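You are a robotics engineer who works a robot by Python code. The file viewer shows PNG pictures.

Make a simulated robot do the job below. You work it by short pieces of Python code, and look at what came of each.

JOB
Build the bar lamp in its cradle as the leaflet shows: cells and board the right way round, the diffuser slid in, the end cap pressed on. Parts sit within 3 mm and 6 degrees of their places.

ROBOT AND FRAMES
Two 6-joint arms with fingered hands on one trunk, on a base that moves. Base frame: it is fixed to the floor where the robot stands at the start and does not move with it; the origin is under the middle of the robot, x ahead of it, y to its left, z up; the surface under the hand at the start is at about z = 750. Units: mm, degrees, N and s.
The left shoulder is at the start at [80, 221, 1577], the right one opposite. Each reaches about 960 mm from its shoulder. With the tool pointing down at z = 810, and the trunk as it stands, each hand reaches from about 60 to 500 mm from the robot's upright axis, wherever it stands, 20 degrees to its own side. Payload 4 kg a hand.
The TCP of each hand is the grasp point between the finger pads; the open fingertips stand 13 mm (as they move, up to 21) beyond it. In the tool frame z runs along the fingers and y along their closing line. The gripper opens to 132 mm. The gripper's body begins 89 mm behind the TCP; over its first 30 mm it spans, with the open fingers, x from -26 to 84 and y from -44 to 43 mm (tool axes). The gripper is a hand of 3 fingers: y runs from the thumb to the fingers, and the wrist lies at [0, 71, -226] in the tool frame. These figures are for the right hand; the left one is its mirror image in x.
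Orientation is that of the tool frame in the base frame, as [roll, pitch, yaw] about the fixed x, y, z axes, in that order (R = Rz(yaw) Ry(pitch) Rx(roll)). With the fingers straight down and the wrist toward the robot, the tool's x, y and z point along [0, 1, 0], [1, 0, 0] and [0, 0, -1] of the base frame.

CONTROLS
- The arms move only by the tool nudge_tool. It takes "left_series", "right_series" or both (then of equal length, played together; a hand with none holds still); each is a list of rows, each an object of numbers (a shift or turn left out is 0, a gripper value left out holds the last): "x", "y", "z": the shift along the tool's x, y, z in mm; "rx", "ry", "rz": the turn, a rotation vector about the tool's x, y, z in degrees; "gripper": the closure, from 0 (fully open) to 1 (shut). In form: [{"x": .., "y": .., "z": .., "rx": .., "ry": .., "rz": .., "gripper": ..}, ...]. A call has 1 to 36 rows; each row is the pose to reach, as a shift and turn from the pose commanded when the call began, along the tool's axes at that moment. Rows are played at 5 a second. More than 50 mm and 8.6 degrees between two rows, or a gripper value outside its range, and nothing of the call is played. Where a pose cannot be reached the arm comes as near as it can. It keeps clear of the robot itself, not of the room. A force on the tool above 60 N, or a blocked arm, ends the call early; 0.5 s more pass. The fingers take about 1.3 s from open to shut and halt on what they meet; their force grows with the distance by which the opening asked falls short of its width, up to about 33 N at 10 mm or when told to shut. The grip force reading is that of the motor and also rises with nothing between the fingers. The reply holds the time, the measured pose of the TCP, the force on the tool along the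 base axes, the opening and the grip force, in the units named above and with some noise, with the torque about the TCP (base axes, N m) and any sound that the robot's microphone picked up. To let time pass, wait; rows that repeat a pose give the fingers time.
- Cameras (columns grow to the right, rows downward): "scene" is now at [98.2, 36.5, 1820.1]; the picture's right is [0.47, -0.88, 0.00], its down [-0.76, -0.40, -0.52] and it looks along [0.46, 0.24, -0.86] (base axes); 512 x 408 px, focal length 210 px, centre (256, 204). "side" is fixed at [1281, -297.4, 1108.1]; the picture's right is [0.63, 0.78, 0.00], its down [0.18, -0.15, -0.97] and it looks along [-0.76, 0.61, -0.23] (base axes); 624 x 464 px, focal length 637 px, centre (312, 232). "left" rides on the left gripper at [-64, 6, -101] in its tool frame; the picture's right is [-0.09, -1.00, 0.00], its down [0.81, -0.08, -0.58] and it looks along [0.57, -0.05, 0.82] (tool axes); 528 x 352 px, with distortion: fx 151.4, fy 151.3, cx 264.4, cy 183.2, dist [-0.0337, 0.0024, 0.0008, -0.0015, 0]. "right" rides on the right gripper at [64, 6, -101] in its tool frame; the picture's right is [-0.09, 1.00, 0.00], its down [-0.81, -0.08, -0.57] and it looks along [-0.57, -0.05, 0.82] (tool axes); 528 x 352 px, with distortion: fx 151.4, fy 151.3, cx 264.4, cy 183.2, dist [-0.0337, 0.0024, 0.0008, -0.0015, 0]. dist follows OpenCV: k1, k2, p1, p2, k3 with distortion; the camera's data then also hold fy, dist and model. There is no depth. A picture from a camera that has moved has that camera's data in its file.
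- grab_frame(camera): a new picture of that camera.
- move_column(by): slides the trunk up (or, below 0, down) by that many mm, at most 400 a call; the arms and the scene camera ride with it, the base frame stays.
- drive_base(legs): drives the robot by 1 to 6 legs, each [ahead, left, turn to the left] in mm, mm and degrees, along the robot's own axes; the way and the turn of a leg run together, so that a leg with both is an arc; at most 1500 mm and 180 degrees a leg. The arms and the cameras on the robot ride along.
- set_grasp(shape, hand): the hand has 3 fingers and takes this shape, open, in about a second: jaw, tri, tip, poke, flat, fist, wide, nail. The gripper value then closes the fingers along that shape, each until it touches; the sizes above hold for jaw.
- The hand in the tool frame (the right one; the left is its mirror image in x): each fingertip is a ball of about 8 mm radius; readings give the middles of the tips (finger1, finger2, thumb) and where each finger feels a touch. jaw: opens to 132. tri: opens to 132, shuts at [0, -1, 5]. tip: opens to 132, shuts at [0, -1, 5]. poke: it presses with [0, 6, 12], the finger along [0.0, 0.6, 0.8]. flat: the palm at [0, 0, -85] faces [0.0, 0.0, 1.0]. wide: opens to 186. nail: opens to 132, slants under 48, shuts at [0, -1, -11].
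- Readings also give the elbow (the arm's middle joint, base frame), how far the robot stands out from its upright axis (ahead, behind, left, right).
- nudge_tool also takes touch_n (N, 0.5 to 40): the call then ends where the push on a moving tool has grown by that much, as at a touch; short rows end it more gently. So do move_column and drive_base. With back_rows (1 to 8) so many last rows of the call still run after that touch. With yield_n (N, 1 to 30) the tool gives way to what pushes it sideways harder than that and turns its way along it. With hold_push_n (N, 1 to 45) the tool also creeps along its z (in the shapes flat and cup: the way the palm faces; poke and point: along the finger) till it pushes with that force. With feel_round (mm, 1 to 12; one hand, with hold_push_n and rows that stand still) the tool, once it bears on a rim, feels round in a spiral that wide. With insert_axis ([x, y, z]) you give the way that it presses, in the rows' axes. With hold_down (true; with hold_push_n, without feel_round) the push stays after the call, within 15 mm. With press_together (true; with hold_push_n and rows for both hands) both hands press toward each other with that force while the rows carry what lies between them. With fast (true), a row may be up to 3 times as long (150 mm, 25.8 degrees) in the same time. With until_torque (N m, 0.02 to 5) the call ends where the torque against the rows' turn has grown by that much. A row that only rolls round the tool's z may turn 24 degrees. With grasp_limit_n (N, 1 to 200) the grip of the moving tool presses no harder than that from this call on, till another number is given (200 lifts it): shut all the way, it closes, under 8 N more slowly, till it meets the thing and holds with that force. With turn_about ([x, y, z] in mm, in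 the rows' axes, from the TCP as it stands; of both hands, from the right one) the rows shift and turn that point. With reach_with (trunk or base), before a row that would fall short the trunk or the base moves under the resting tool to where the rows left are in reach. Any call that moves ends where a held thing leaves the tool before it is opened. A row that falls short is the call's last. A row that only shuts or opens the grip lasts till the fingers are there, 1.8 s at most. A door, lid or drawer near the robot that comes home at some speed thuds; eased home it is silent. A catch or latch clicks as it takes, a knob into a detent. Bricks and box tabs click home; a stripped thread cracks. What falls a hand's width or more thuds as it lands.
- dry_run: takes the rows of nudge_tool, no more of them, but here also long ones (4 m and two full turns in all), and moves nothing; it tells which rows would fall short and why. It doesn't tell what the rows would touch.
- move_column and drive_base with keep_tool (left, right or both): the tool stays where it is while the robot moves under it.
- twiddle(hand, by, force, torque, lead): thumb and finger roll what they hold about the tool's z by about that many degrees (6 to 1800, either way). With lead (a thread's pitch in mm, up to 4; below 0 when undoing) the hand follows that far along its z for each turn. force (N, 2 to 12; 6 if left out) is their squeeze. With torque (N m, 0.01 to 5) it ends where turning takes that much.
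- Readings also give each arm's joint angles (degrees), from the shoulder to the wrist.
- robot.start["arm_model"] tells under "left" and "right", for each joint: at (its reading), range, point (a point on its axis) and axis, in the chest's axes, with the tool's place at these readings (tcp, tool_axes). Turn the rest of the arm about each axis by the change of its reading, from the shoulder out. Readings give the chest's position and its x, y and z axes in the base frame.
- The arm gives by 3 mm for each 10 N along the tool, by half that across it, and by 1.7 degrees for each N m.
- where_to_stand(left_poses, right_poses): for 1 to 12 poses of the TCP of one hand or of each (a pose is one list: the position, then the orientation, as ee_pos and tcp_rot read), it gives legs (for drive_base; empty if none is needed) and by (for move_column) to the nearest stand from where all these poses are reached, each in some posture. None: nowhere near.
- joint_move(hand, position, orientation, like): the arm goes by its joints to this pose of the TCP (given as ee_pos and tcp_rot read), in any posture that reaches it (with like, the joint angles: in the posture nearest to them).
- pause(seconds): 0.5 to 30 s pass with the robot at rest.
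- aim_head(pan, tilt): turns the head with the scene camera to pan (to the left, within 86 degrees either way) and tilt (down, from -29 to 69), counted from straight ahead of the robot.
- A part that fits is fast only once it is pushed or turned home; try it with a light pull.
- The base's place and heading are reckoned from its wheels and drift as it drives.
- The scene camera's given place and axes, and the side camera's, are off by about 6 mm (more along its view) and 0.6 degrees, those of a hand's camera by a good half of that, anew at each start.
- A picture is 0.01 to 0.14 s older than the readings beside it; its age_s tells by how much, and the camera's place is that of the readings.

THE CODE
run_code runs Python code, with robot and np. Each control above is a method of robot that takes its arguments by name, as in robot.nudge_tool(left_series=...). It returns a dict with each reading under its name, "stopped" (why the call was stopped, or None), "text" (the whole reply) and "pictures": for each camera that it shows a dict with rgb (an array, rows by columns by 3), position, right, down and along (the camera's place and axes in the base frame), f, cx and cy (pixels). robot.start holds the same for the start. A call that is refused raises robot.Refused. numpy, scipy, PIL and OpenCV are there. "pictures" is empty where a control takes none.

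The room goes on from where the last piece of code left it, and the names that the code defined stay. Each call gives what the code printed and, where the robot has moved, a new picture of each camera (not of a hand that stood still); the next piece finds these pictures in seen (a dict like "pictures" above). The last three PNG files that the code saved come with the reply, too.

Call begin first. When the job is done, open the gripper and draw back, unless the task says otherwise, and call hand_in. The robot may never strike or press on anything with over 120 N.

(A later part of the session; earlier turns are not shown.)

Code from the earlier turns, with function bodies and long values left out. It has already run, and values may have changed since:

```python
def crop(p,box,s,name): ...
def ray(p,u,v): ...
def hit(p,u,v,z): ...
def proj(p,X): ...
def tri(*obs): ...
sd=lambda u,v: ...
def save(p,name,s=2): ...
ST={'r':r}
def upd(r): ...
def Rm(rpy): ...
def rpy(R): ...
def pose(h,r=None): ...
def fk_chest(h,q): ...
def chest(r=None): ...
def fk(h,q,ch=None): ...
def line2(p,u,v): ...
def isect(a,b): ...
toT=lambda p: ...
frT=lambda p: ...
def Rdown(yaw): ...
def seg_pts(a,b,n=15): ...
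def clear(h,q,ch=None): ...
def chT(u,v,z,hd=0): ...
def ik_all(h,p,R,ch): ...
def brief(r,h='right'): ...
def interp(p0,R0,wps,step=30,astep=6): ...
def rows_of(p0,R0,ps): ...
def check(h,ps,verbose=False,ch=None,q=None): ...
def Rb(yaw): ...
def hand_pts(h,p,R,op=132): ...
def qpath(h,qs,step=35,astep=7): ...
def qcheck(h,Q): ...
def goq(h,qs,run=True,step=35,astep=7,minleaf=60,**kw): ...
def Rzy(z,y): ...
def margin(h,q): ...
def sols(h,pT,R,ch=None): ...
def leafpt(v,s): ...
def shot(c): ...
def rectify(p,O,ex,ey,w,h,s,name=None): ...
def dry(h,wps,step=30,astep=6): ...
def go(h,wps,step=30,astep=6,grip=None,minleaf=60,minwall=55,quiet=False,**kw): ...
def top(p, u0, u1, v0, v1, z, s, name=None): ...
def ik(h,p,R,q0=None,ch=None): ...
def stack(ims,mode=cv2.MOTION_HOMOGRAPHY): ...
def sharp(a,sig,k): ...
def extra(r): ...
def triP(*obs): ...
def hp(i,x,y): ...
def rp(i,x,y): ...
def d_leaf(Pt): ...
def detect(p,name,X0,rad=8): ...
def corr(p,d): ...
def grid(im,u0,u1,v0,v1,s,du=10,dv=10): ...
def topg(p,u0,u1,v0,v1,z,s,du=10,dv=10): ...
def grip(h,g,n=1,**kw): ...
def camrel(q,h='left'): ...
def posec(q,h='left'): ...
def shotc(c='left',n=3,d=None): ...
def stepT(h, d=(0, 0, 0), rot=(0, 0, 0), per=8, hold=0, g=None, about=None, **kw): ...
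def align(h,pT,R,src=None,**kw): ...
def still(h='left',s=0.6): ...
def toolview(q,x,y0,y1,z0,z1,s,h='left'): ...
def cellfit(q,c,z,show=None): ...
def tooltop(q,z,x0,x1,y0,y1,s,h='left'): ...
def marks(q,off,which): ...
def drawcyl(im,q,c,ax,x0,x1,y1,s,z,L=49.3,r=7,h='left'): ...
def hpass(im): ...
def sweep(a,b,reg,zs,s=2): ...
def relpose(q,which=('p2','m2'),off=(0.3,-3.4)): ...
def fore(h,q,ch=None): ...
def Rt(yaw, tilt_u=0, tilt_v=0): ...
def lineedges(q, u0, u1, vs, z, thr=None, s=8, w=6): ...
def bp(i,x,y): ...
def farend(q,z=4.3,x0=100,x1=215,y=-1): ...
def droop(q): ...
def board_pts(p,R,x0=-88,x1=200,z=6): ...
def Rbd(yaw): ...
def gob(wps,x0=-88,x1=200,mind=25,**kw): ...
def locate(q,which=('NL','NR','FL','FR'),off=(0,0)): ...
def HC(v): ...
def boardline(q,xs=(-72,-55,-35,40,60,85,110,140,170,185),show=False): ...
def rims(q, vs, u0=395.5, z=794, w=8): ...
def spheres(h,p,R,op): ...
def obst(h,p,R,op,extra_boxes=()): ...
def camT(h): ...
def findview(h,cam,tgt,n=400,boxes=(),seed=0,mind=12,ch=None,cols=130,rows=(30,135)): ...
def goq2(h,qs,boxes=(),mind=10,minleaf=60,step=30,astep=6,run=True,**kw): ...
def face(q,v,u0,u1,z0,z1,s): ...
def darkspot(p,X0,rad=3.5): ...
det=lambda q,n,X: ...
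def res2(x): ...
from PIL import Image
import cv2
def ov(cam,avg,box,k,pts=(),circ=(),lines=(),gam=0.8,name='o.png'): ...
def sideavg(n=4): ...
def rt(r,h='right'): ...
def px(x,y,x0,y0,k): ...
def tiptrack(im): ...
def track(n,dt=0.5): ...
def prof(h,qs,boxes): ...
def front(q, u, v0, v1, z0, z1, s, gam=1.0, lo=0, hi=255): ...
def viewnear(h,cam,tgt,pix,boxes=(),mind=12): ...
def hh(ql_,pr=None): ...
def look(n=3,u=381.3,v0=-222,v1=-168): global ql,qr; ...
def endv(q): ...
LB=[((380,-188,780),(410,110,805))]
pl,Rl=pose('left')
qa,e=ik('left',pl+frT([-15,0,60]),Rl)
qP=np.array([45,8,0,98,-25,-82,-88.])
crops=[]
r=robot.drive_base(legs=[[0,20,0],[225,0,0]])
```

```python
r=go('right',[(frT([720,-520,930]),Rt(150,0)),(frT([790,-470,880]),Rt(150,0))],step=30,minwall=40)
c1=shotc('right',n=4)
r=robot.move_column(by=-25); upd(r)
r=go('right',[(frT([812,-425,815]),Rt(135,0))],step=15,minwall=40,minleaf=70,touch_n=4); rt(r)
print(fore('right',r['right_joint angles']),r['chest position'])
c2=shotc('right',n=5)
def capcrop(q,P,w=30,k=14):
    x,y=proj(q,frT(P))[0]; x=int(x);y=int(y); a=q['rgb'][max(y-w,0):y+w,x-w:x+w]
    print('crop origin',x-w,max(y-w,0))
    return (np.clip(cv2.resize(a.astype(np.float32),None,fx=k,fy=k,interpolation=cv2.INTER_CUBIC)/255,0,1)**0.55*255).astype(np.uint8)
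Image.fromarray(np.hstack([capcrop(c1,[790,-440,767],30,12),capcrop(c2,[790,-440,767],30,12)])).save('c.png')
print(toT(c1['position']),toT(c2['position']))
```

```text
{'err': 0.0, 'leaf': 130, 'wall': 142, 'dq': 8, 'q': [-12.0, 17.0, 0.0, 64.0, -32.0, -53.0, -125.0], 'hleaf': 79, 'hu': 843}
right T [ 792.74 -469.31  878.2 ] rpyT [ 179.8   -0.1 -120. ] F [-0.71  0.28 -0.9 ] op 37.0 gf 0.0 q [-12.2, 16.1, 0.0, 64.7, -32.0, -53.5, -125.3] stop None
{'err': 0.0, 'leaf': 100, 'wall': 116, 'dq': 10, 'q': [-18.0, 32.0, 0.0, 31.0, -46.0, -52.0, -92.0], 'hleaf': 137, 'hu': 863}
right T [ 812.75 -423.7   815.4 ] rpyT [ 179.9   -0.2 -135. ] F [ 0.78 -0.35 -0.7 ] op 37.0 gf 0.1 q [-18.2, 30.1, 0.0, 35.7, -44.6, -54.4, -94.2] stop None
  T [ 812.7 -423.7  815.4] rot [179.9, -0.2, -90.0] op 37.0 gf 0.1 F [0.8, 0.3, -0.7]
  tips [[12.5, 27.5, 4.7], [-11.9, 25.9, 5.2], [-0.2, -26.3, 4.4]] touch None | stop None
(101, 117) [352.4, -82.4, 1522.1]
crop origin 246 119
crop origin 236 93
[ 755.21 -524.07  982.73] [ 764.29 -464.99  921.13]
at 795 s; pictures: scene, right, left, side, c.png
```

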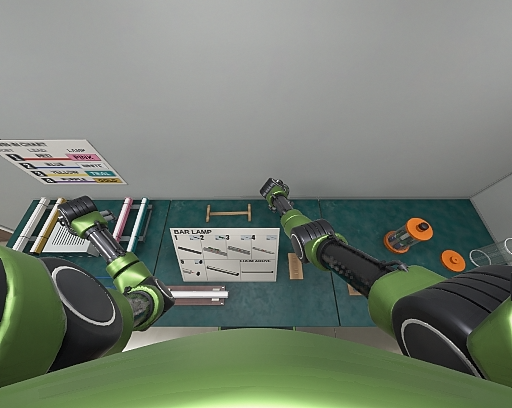

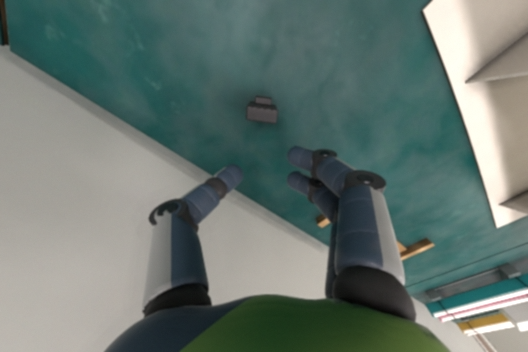

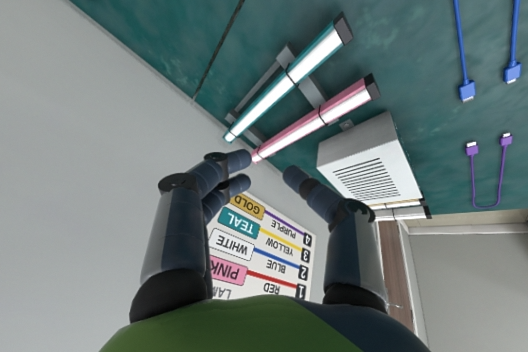

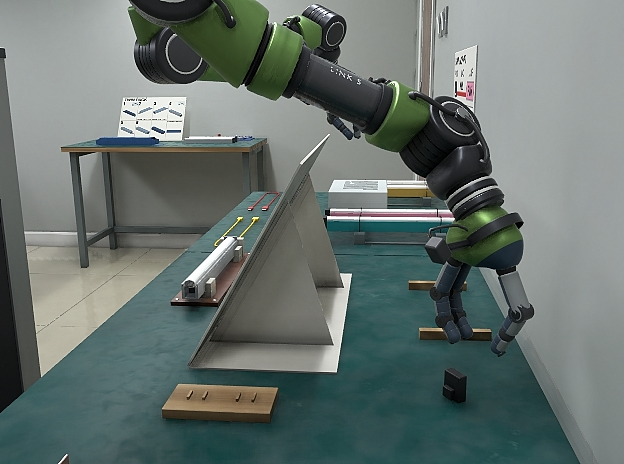

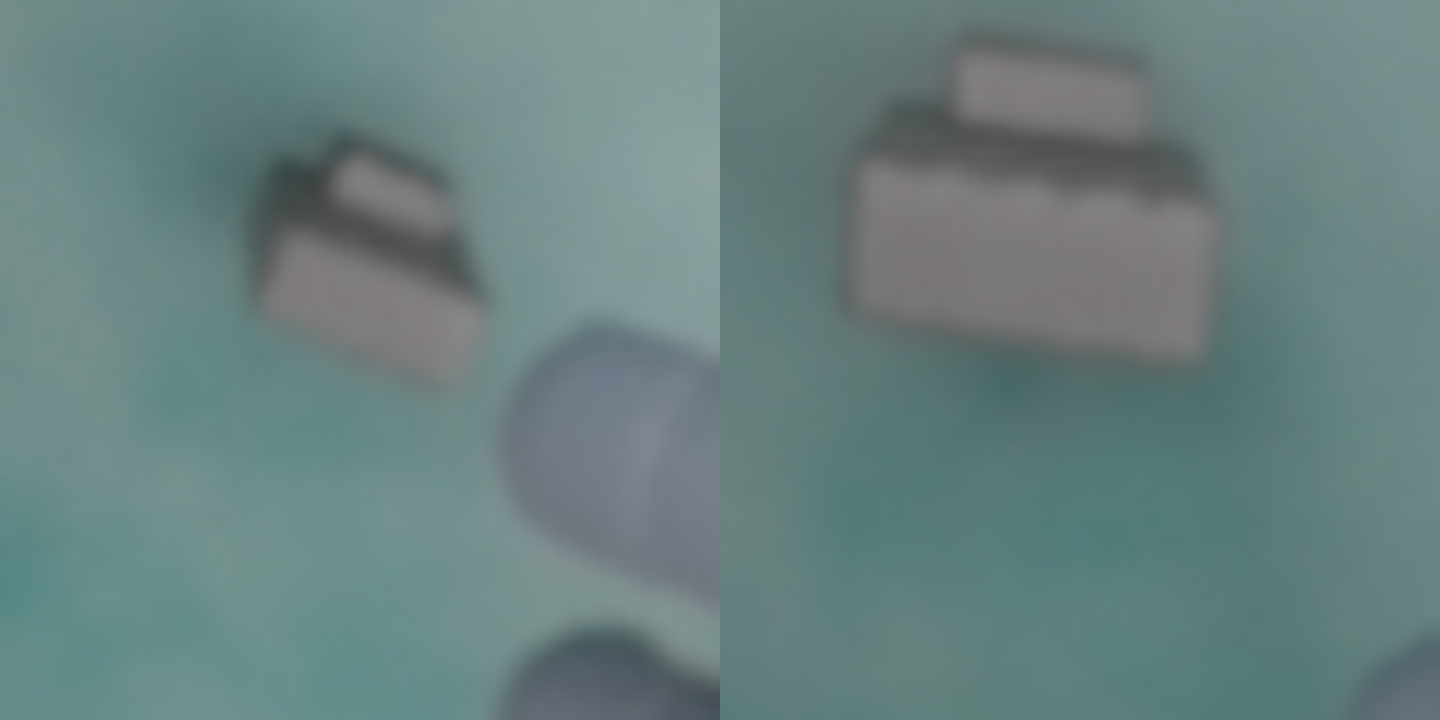

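```python
def bright(q,g=0.55,lo=20,hi=150):
    d=dict(q); d['rgb']=(np.clip((q['rgb'].astype(float)-lo)/(hi-lo),0,1)**g*255).astype(np.uint8); return d
a=np.array(topg(bright(c2,0.8),755,810,-470,-415,784,12,du=5,dv=5))
b=np.array(topg(bright(c2,0.8),755,810,-470,-415,766,12,du=5,dv=5))
Image.fromarray(np.hstack([a,b])).save('c.png')
sp,avg=sideavg(6)
c=cv2.resize(avg[360:410,435:475].astype(np.float32),None,fx=20,fy=20,interpolation=cv2.INTER_CUBIC)
Image.fromarray((np.clip(c/110,0,1)**0.7*255).astype(np.uint8)).save('s.png')
```

```text
at 795 s; pictures: c.png, s.png
```

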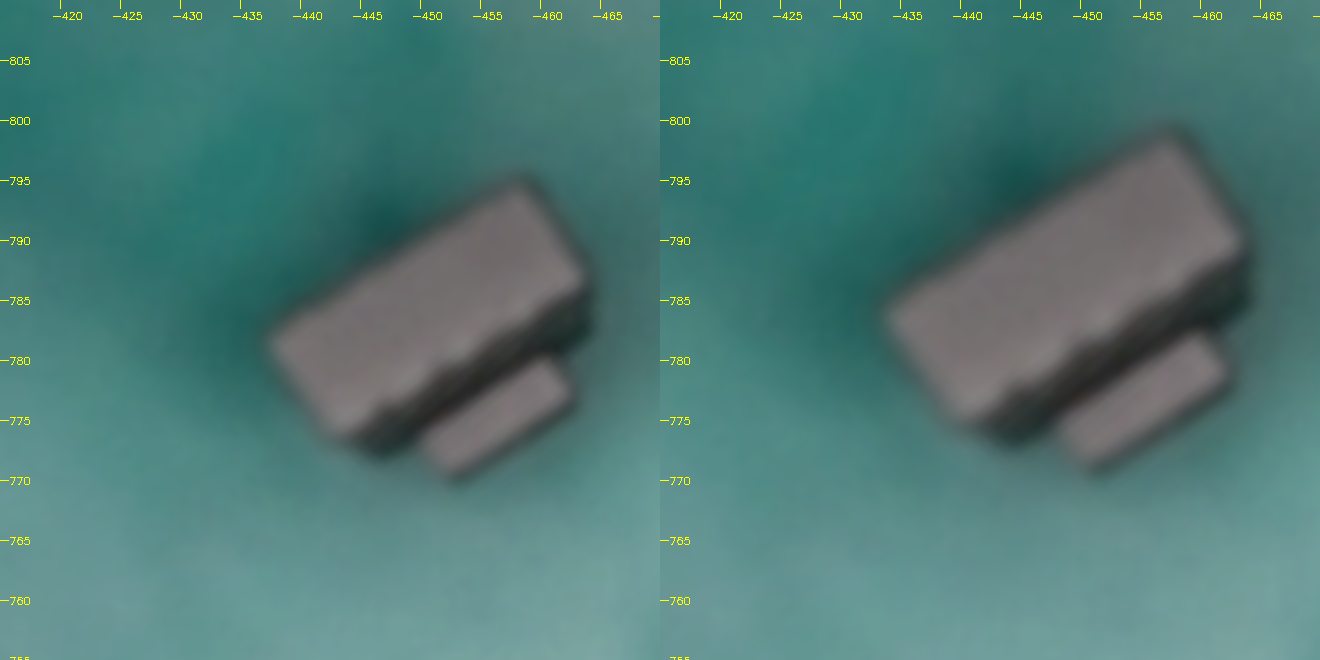

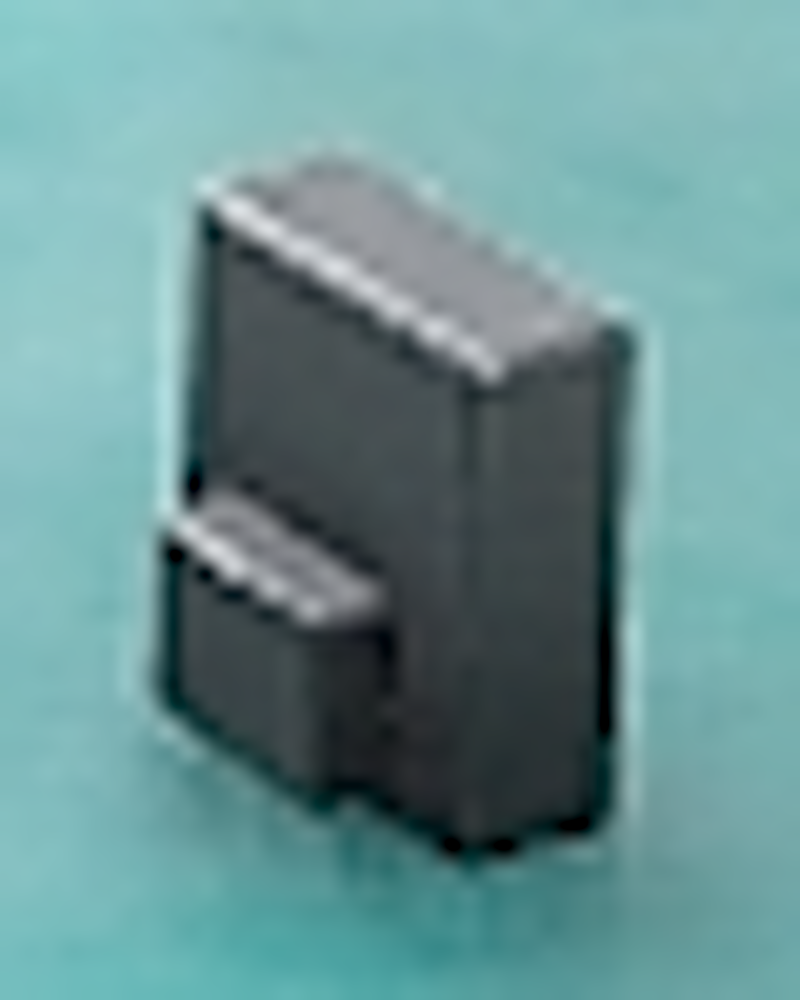

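```python
from scipy.optimize import least_squares
def S_(x,y): return (435+(x+0.5)/20-0.5, 360+(y+0.5)/20-0.5)
def C1(x,y): return (246+(x+0.5)/12-0.5,119+(y+0.5)/12-0.5)
def C2(x,y): return (236+(x-720+0.5)/12-0.5,93+(y+0.5)/12-0.5)
# cap frame: a = plug direction, b = left of it, z up. origin: bottom centre of the inner face
def capP(par,k):
    u,v,th,w,t,h,pw,pd,p0,p1=par[:10]
    a=np.array([np.cos(np.radians(th)),np.sin(np.radians(th)),0]); b=np.array([-a[1],a[0],0])
    A={'i':0,'o':-t,'p':pd,'q':0}[k[0]]; B=(1 if k[1]=='+' else -1)*(pw if k[0] in 'pq' else w)/2
    Z={'T':h,'B':0,'t':p1,'b':p0}[k[2]]
    return np.array([u,v,750.])+a*A+b*B+np.array([0,0,Z])
# b = (sin.., ) for th=213: b points to (+0.55,-0.83): the corner nearest the side camera
obs=[(sp,S_(487,378),'i+T'),(sp,S_(200,195),'i-T'),(sp,S_(628,322),'o+T'),(sp,S_(335,148),'o-T'),(sp,S_(478,860),'i+B'),(sp,S_(612,822),'o+B'),
     (sp,S_(315,625),'p+t'),(sp,S_(165,530),'p-t'),(sp,S_(390,600),'q+t'),(sp,S_(315,812),'p+b'),(sp,S_(160,705),'p-b'),
     (c2,C2(852,152),'i+T'),(c2,C2(1222,197),'i-T'),(c2,C2(843,320),'o+T'),(c2,C2(1210,370),'o-T'),(c2,C2(952,38),'p+t'),(c2,C2(1148,60),'p-t'),(c2,C2(945,122),'q+t'),(c2,C2(1143,145),'q-t'),(c2,C2(885,98),'i+B'),
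     (c1,C1(285,215),'i+T'),(c1,C1(490,305),'i-T'),(c1,C1(252,305),'o+T'),(c1,C1(455,400),'o-T'),(c1,C1(345,140),'p+t'),(c1,C1(455,195),'p-t')]
def res(par):
    out=[]
    for cam,uv,k in obs:
        d=proj(cam,frT(capP(par,k)))[0]-np.array(uv)
        d=d+(par[10:12] if cam is sp else par[12:14] if cam is c1 else 0)
        out+=list(d)
    return np.r_[out,par[12:14]*0.3,par[10:12]*0.03]
f=least_squares(res,[781,-453,213,27,10,33,16,6,2,15,0,0,0,0])
print(np.round(f.x,2),np.round(np.sqrt(np.mean(f.fun**2)),2)); CAP=f.x
ls=[]
for k1,k2 in [('i+T','i-T'),('i-T','o-T'),('o-T','o+T'),('o+T','i+T'),('i+T','i+B'),('o+T','o+B'),('i+B','o+B'),('p+t','p-t'),('p+t','q+t'),('p+t','p+b'),('p+b','p-b'),('p-t','p-b'),('i-T','i-B')]:
    ls.append((frT(capP(CAP,k1)),frT(capP(CAP,k2))))
sp2=dict(sp); sp2['cx']=sp['cx']+CAP[10]; sp2['cy']=sp['cy']+CAP[11]
ov(sp2,np.clip(avg*2.2,0,255),(435,360,475,410),18,lines=ls)
```

```text
[ 779.7  -453.55  212.89   26.36   11.33   29.68   14.6     6.01    1.79   12.94   -0.58  -10.05   -0.27   -0.8 ] 0.49
at 795 s; pictures: o.png
```

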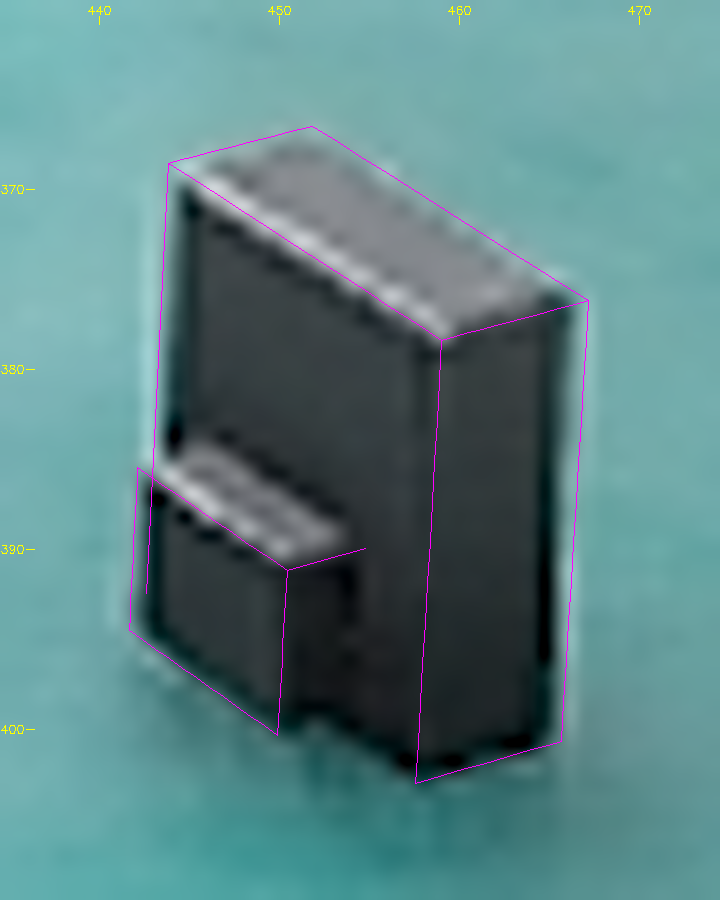

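```python
for k,a,b in [('i+T',C1(285,215),C2(852,152)),('i-T',C1(490,305),C2(1222,197)),('o+T',C1(252,305),C2(843,320)),('o-T',C1(455,400),C2(1210,370)),('p+t',C1(345,140),C2(952,38)),('p-t',C1(455,195),C2(1148,60))]:
    X,e=tri((c1,*a),(c2,*b)); print(k,np.round(toT(X),1),e)
spa=dict(sp); spa['rgb']=(np.clip(avg/255,0,1)**0.7*255).astype(np.uint8)
def faceg(q,v,u0,u1,z0,z1,s):
    a=face(q,v,u0,u1,z0,z1,s).copy()
    for u in range(int(np.ceil(u0/5)*5),int(u1)+1,5):
        x=int((u-u0)*s); cv2.line(a,(x,0),(x,8),(255,0,0),1); cv2.putText(a,str(u),(x-12,20),0,0.4,(255,0,0),1)
    for z in range(int(np.ceil(z0/2)*2),int(z1)+1,2):
        y=int((z1-z)*s); cv2.line(a,(0,y),(8,y),(255,0,0),1); cv2.putText(a,str(z),(10,y+4),0,0.4,(255,0,0),1)
    return a
Image.fromarray(np.hstack([faceg(spa,-187,375,435,755,820,12),faceg(spa,-464,760,810,750,815,12)])).save('s.png')
```

```text
i+T [ 787.7 -464.6  773.6] [0.5, 0.5]
i-T [ 773.2 -441.8  774.4] [0.1, 0.1]
o+T [ 797.  -458.4  775.4] [0.8, 0.8]
o-T [ 782.8 -434.5  775.8] [0.1, 0.1]
p+t [ 778.8 -463.2  756.8] [0.4, 0.4]
p-t [ 770.6 -450.6  759.8] [0.2, 0.2]
at 795 s; pictures: s.png
```

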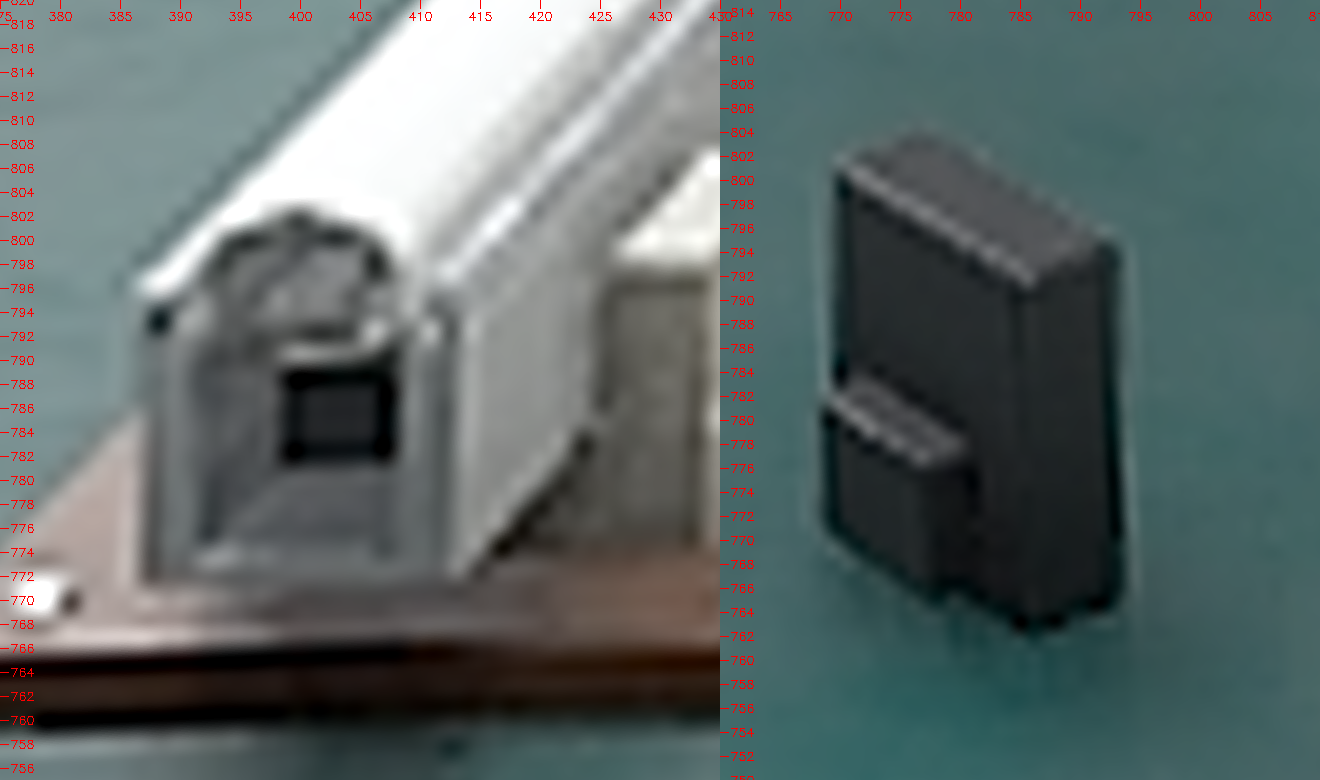

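```python
def capgrip(c,th,z,off=0.0):
    yaw=th-90-17.4; R=Rt(yaw,0); a=np.array([np.cos(np.radians(th)),np.sin(np.radians(th)),0])
    p=np.array([c[0],c[1],0.])+a*off-toT(R[:,0])*6.0; p[2]=z
    return p,R
cc=np.array([784.3,-450.5]); pg,Rg=capgrip(cc,212.9,800)
b=toT(np.r_[ST['r']['robot x, y, heading'][:2],0])
for cz in (1522,1500,1490,1480):
  for z in (800,765):
    ch=chT(b[0],b[1],cz); qq,e=ik('right',frT([pg[0],pg[1],z]),Rg,ST['r']['right_joint angles'],ch); print(cz,z,np.round(qq),round(e,1),fore('right',qq,ch))
```

```text
1522 800 [-16.  41.   0.  12. -46. -63. -63.] 1.7 (122, 111)
1522 765 [-16.  38.   0.  12. -48. -59. -61.] 23.0 (98, 111)
1500 800 [-16.  32.   0.  34. -43. -72. -73.] 0.0 (95, 140)
1500 765 [-16.  40.   0.  12. -47. -62. -62.] 9.4 (98, 128)
1490 800 [-16.  30.   0.  39. -42. -75. -75.] 0.0 (88, 140)
1490 765 [-16.  40.   0.  12. -46. -63. -63.] 3.5 (98, 134)
1480 800 [-16.  28.   0.  43. -41. -77. -77.] 0.0 (81, 146)
1480 765 [-16.  36.   0.  22. -44. -67. -68.] 0.0 (84, 146)
at 795 s; pictures: none, as the robot has not moved
```

```python
r=go('right',[(frT([pg[0],pg[1],845]),Rg)],step=15,minwall=40,minleaf=70)
r=robot.move_column(by=1478-r['chest position'][2],touch_n=5); upd(r); rt(r); print(r['chest position'],fore('right',r['right_joint angles']),toT(r['left_ee_pos']))
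r=align('right',pg,Rg,per=4,hold=1); rt(r)
def captool(q,ztop,h='right',s=12,lim=32):
    p,R=posec(q,h); zt=(p[2]-ztop)
    return np.array(tooltop(bright(q,0.8),zt,-lim,lim,-lim,lim,s,h)),zt
c3=shotc('right',n=4)
a,zt=captool(c3,780.3); print(zt, np.round(toT(posec(c3,'right')[0]),1))
Image.fromarray(np.hstack([a,np.array(topg(bright(c3,0.8),752,816,-482,-418,780.3,12,du=5,dv=5))])).save('c.png')
```

```text
{'err': 0.0, 'leaf': 109, 'wall': 117, 'dq': 5, 'q': [-17.0, 29.0, 0.0, 43.0, -41.0, -77.0, -77.0], 'hleaf': 126, 'hu': 858}
right T [ 787.08 -449.79  846.  ] rpyT [-180.     0.  -164.5] F [0.35 0.35 0.  ] op 37.0 gf 0.0 q [-17.1, 26.8, 0.0, 46.8, -41.0, -78.0, -78.4] stop None
  T [ 787.  -450.9  800.4] rot [180.0, -0.1, -119.4] op 37.0 gf 0.1 F [1.1, 0.1, -0.3]
  tips [[12.5, 27.5, 4.7], [-11.9, 25.9, 5.2], [-0.2, -26.3, 4.4]] touch None | stop None
[353.8, -82.8, 1480.2] (78, 140) [642.9  285.25 953.2 ]
  T [ 790.3 -448.4  799.6] rot [-179.9, -0.1, -119.4] op 37.0 gf 0.0 F [0.5, 0.2, -0.4]
  tips [[12.5, 27.5, 4.7], [-11.9, 25.9, 5.2], [-0.2, -26.3, 4.4]] touch None | stop None
21.064388181621666 [ 790.9 -447.9  801.4]
at 801 s; pictures: scene, right, left, side, c.png
```

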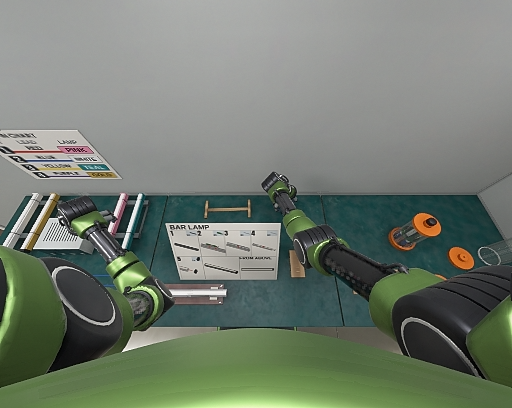

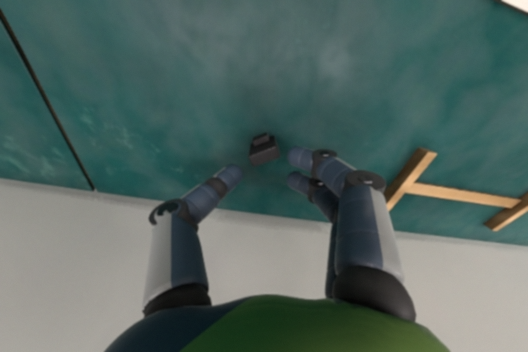

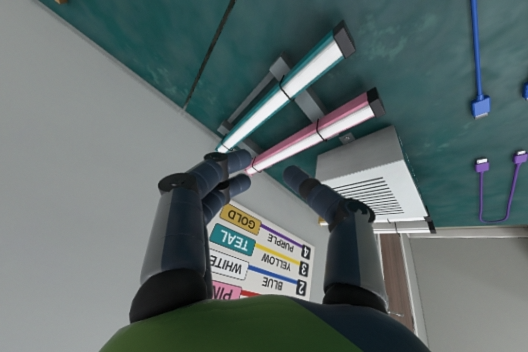

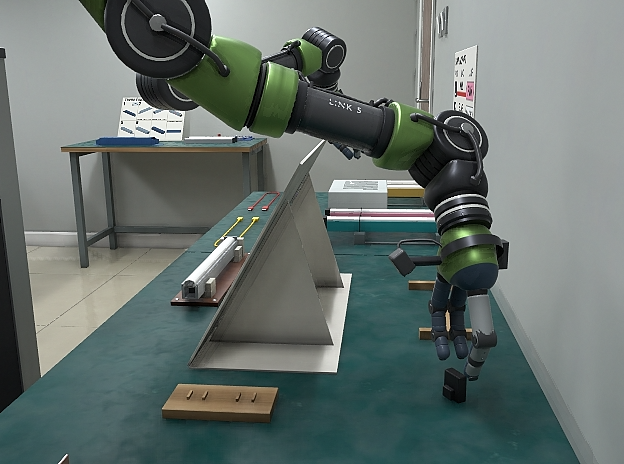

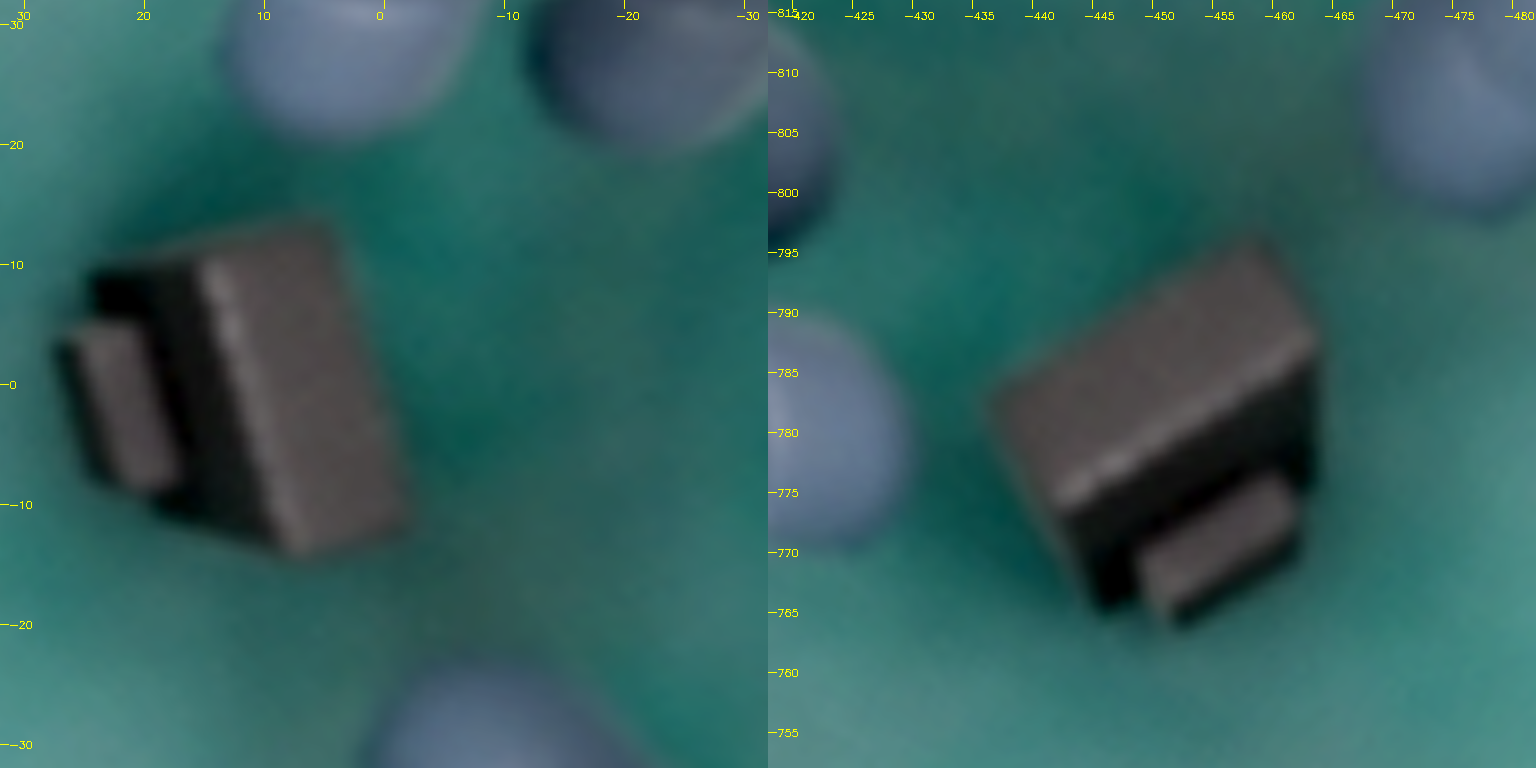

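```python
r=stepT('right',(0,0,-24),per=4,hold=1,touch_n=3); rt(r)
c4=shotc('right',n=3); a,zt=captool(c4,780.3); print(zt)
r=stepT('right',(0,0,-14),per=1,hold=1,touch_n=2); rt(r); print(fore('right',r['right_joint angles']),r['right_joint angles'])
c5=shotc('right',n=3); b,zt=captool(c5,780.3); print(zt)
Image.fromarray(np.hstack([a,b])).save('c.png')
sp,avg=sideavg(3)
ov(sp,np.clip(avg*1.6,0,255),(420,345,500,420),11)
```

```text
T [ 791.  -448.4  777.3] rot [-179.8, 0.3, -119.5] op 37.0 gf 0.0 F [0.2, -0.3, 0.6]
  tips [[12.5, 27.5, 4.7], [-11.9, 25.9, 5.2], [-0.2, -26.3, 4.4]] touch None | stop None
-3.753843324545528
  > right_touch: [-, [-6.8, 26.0, 13.8], -]
  > stopped in row 15 (right hand): the force on the tool changed by as much as was asked; the commanded pose now lies on the row's line, as far along as the tool got
  T [ 791.9 -448.1  764.6] rot [-179.9, 0.3, -119.4] op 37.7 gf 0.1 F [0.2, 0.1, 1.0]
  tips [[11.4, 25.8, 5.1], [-11.9, 25.9, 5.2], [-0.2, -26.3, 4.4]] touch [None, [-6.8, 26.0, 13.8], None] | stop stopped in row 15 (right hand): the force on the tool changed by as much as was asked; the commanded pose now lies on the row's line, as far along as the tool got
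(77, 146) [-17.2, 34.4, 0.0, 26.8, -43.7, -68.6, -69.4]
-15.747687404870135
at 807 s; pictures: scene, right, side, c.png, o.png
```

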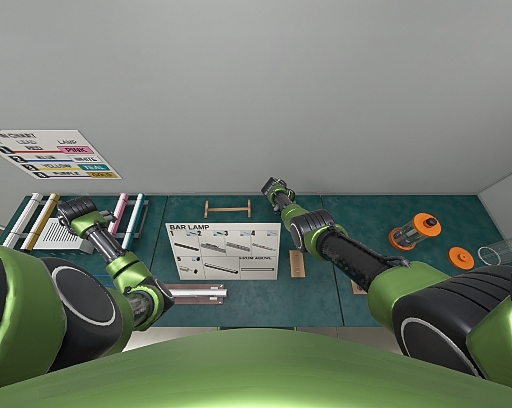

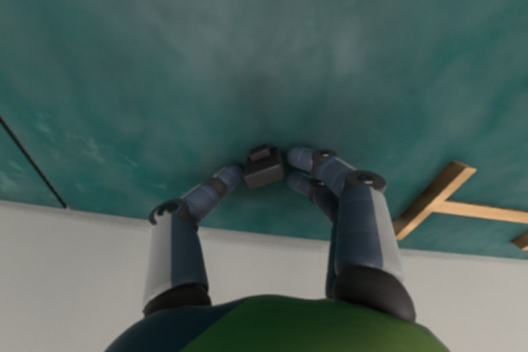

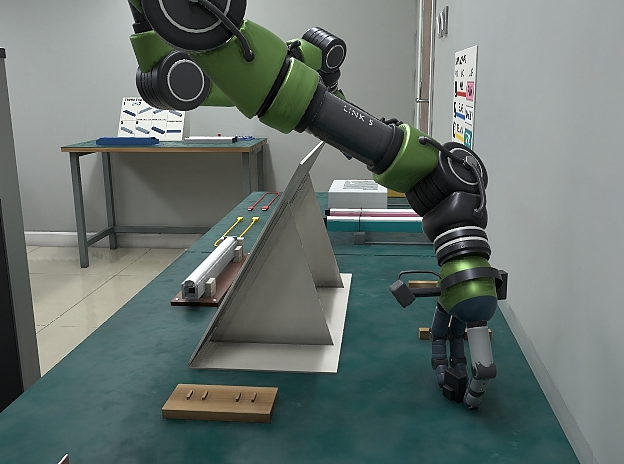

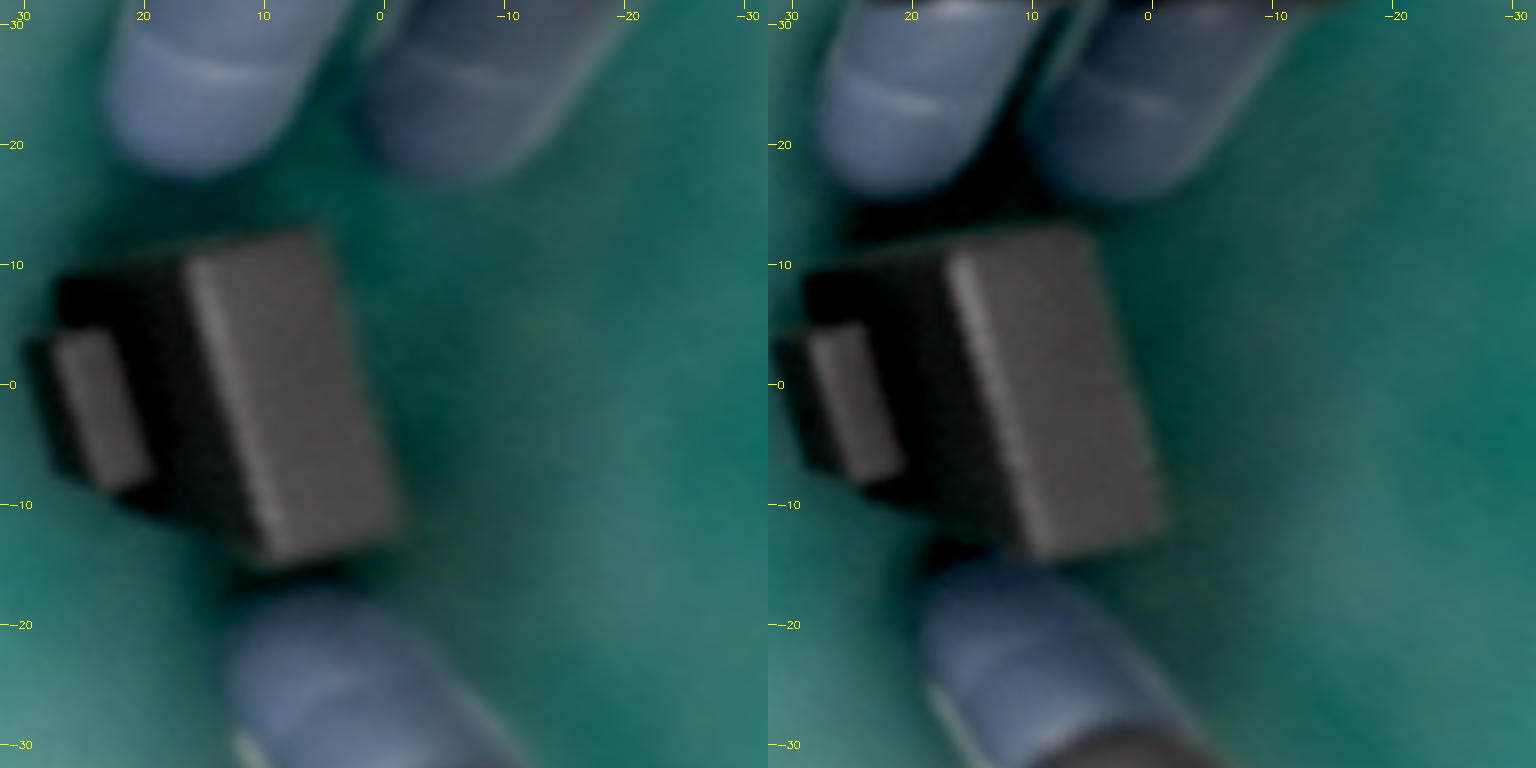

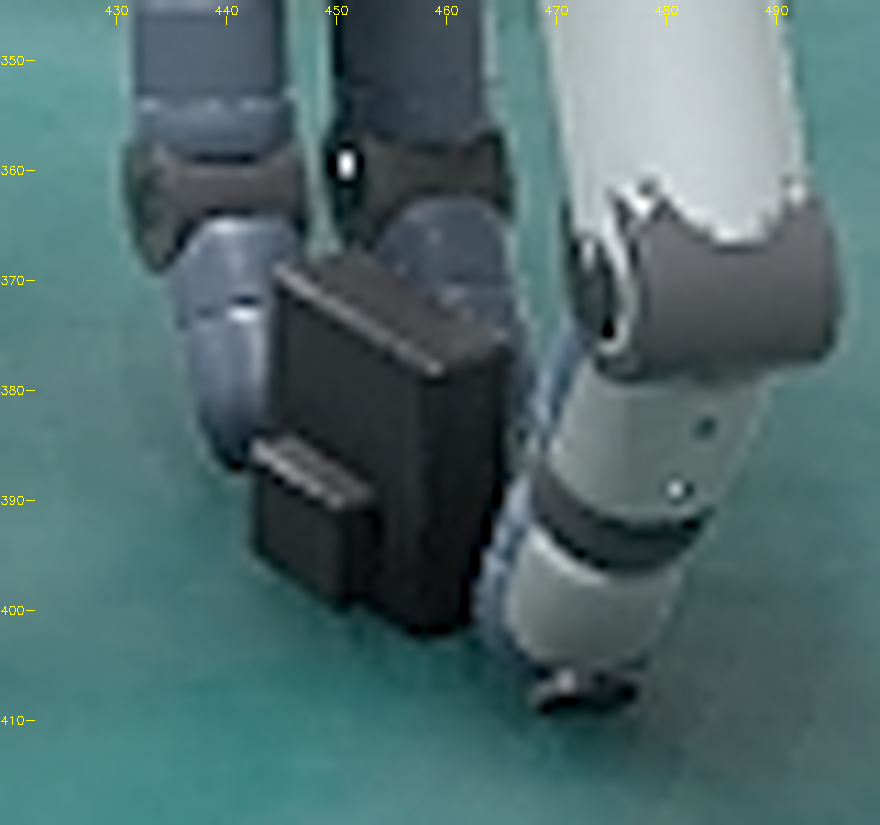

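```python
p,R=pose('right'); d=toT(R[:,0])*2.4
r=stepT('right',(0,0,5.8),per=2,hold=1)
r=stepT('right',(d[0],d[1],0),per=2,hold=2); rt(r)
c6=shotc('right',n=3); a,zt=captool(c6,780.3); print(zt)
Image.fromarray(a).save('c.png')
```

```text
> left_mean force: [0.16, 0.17, 0.19]
  > right_mean force: [-0.32, 0.56, -0.2]
  T [ 789.6 -448.2  769.5] rot [-179.8, 0.3, -119.4] op 37.3 gf 0.1 F [-0.32, 0.56, -0.2]
  tips [[11.6, 26.8, 5.3], [-12.4, 26.9, 4.5], [-0.2, -26.3, 4.4]] touch None | stop None
-10.36805423503074
at 810 s; pictures: scene, right, side, c.png
```

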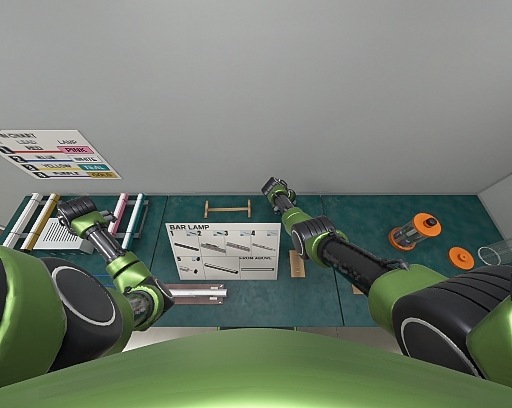

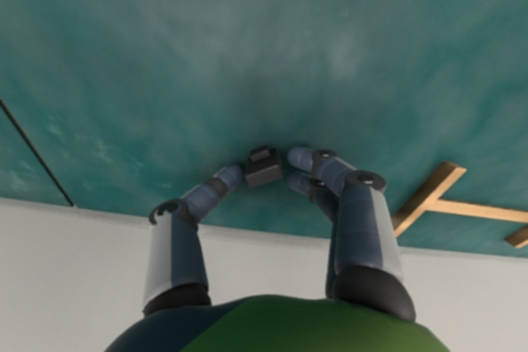

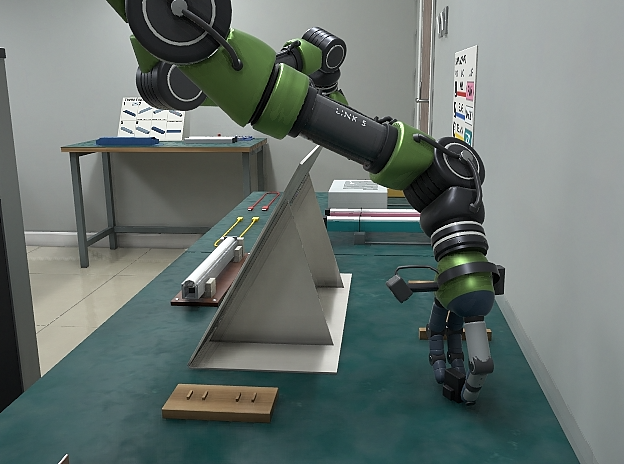

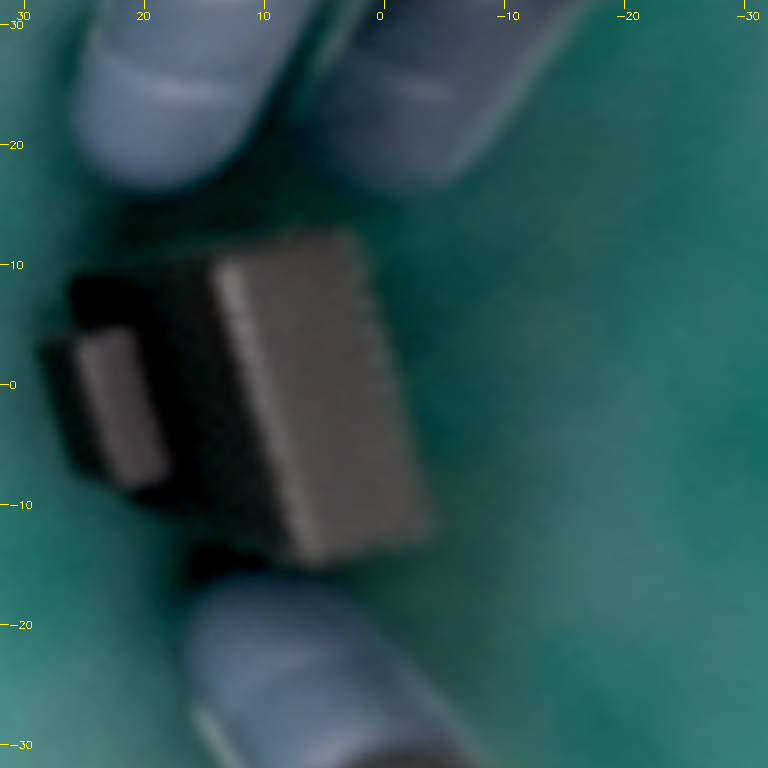

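```python
r=robot.nudge_tool(right_series=[{'gripper':1.0}],grasp_limit_n=5); upd(r); rt(r)
for i in range(2):
    r=robot.pause(seconds=0.8); upd(r); rt(r)
c7=shotc('right',n=3); a,zt=captool(c7,780.3); print(zt)
Image.fromarray(a).save('c.png')
sp,avg=sideavg(3)
ov(sp,np.clip(avg*1.6,0,255),(420,345,500,420),11)
```

```text
T [ 789.6 -448.2  769.4] rot [-179.8, 0.3, -119.4] op 20.2 gf 0.0 F [0.17, 0.14, 0.17]
  tips [[11.9, 19.9, 4.8], [-11.5, 10.3, 5.2], [-0.2, -22.1, 4.4]] touch None | stop None
  T [ 789.5 -448.2  769.4] rot [-179.8, 0.3, -119.4] op 18.2 gf 5.2 F [0.17, 0.27, 0.0]
  tips [[11.6, 19.5, 4.6], [-12.1, 2.7, 3.7], [0.0, -19.9, 2.8]] touch [[10.4, 12.7, 4.8], None, [1.3, -13.3, 3.1]] | stop None
  T [ 789.6 -448.2  769.5] rot [-179.8, 0.3, -119.4] op 13.6 gf 5.2 F [0.12, 0.28, 0.14]
  tips [[11.6, 19.5, 4.6], [-11.5, -0.4, 4.3], [-0.1, -19.6, 4.1]] touch [[9.5, 13.1, 5.2], None, [1.8, -12.9, 4.6]] | stop None
-10.282183519640625
at 813 s; pictures: scene, right, side, c.png, o.png
```

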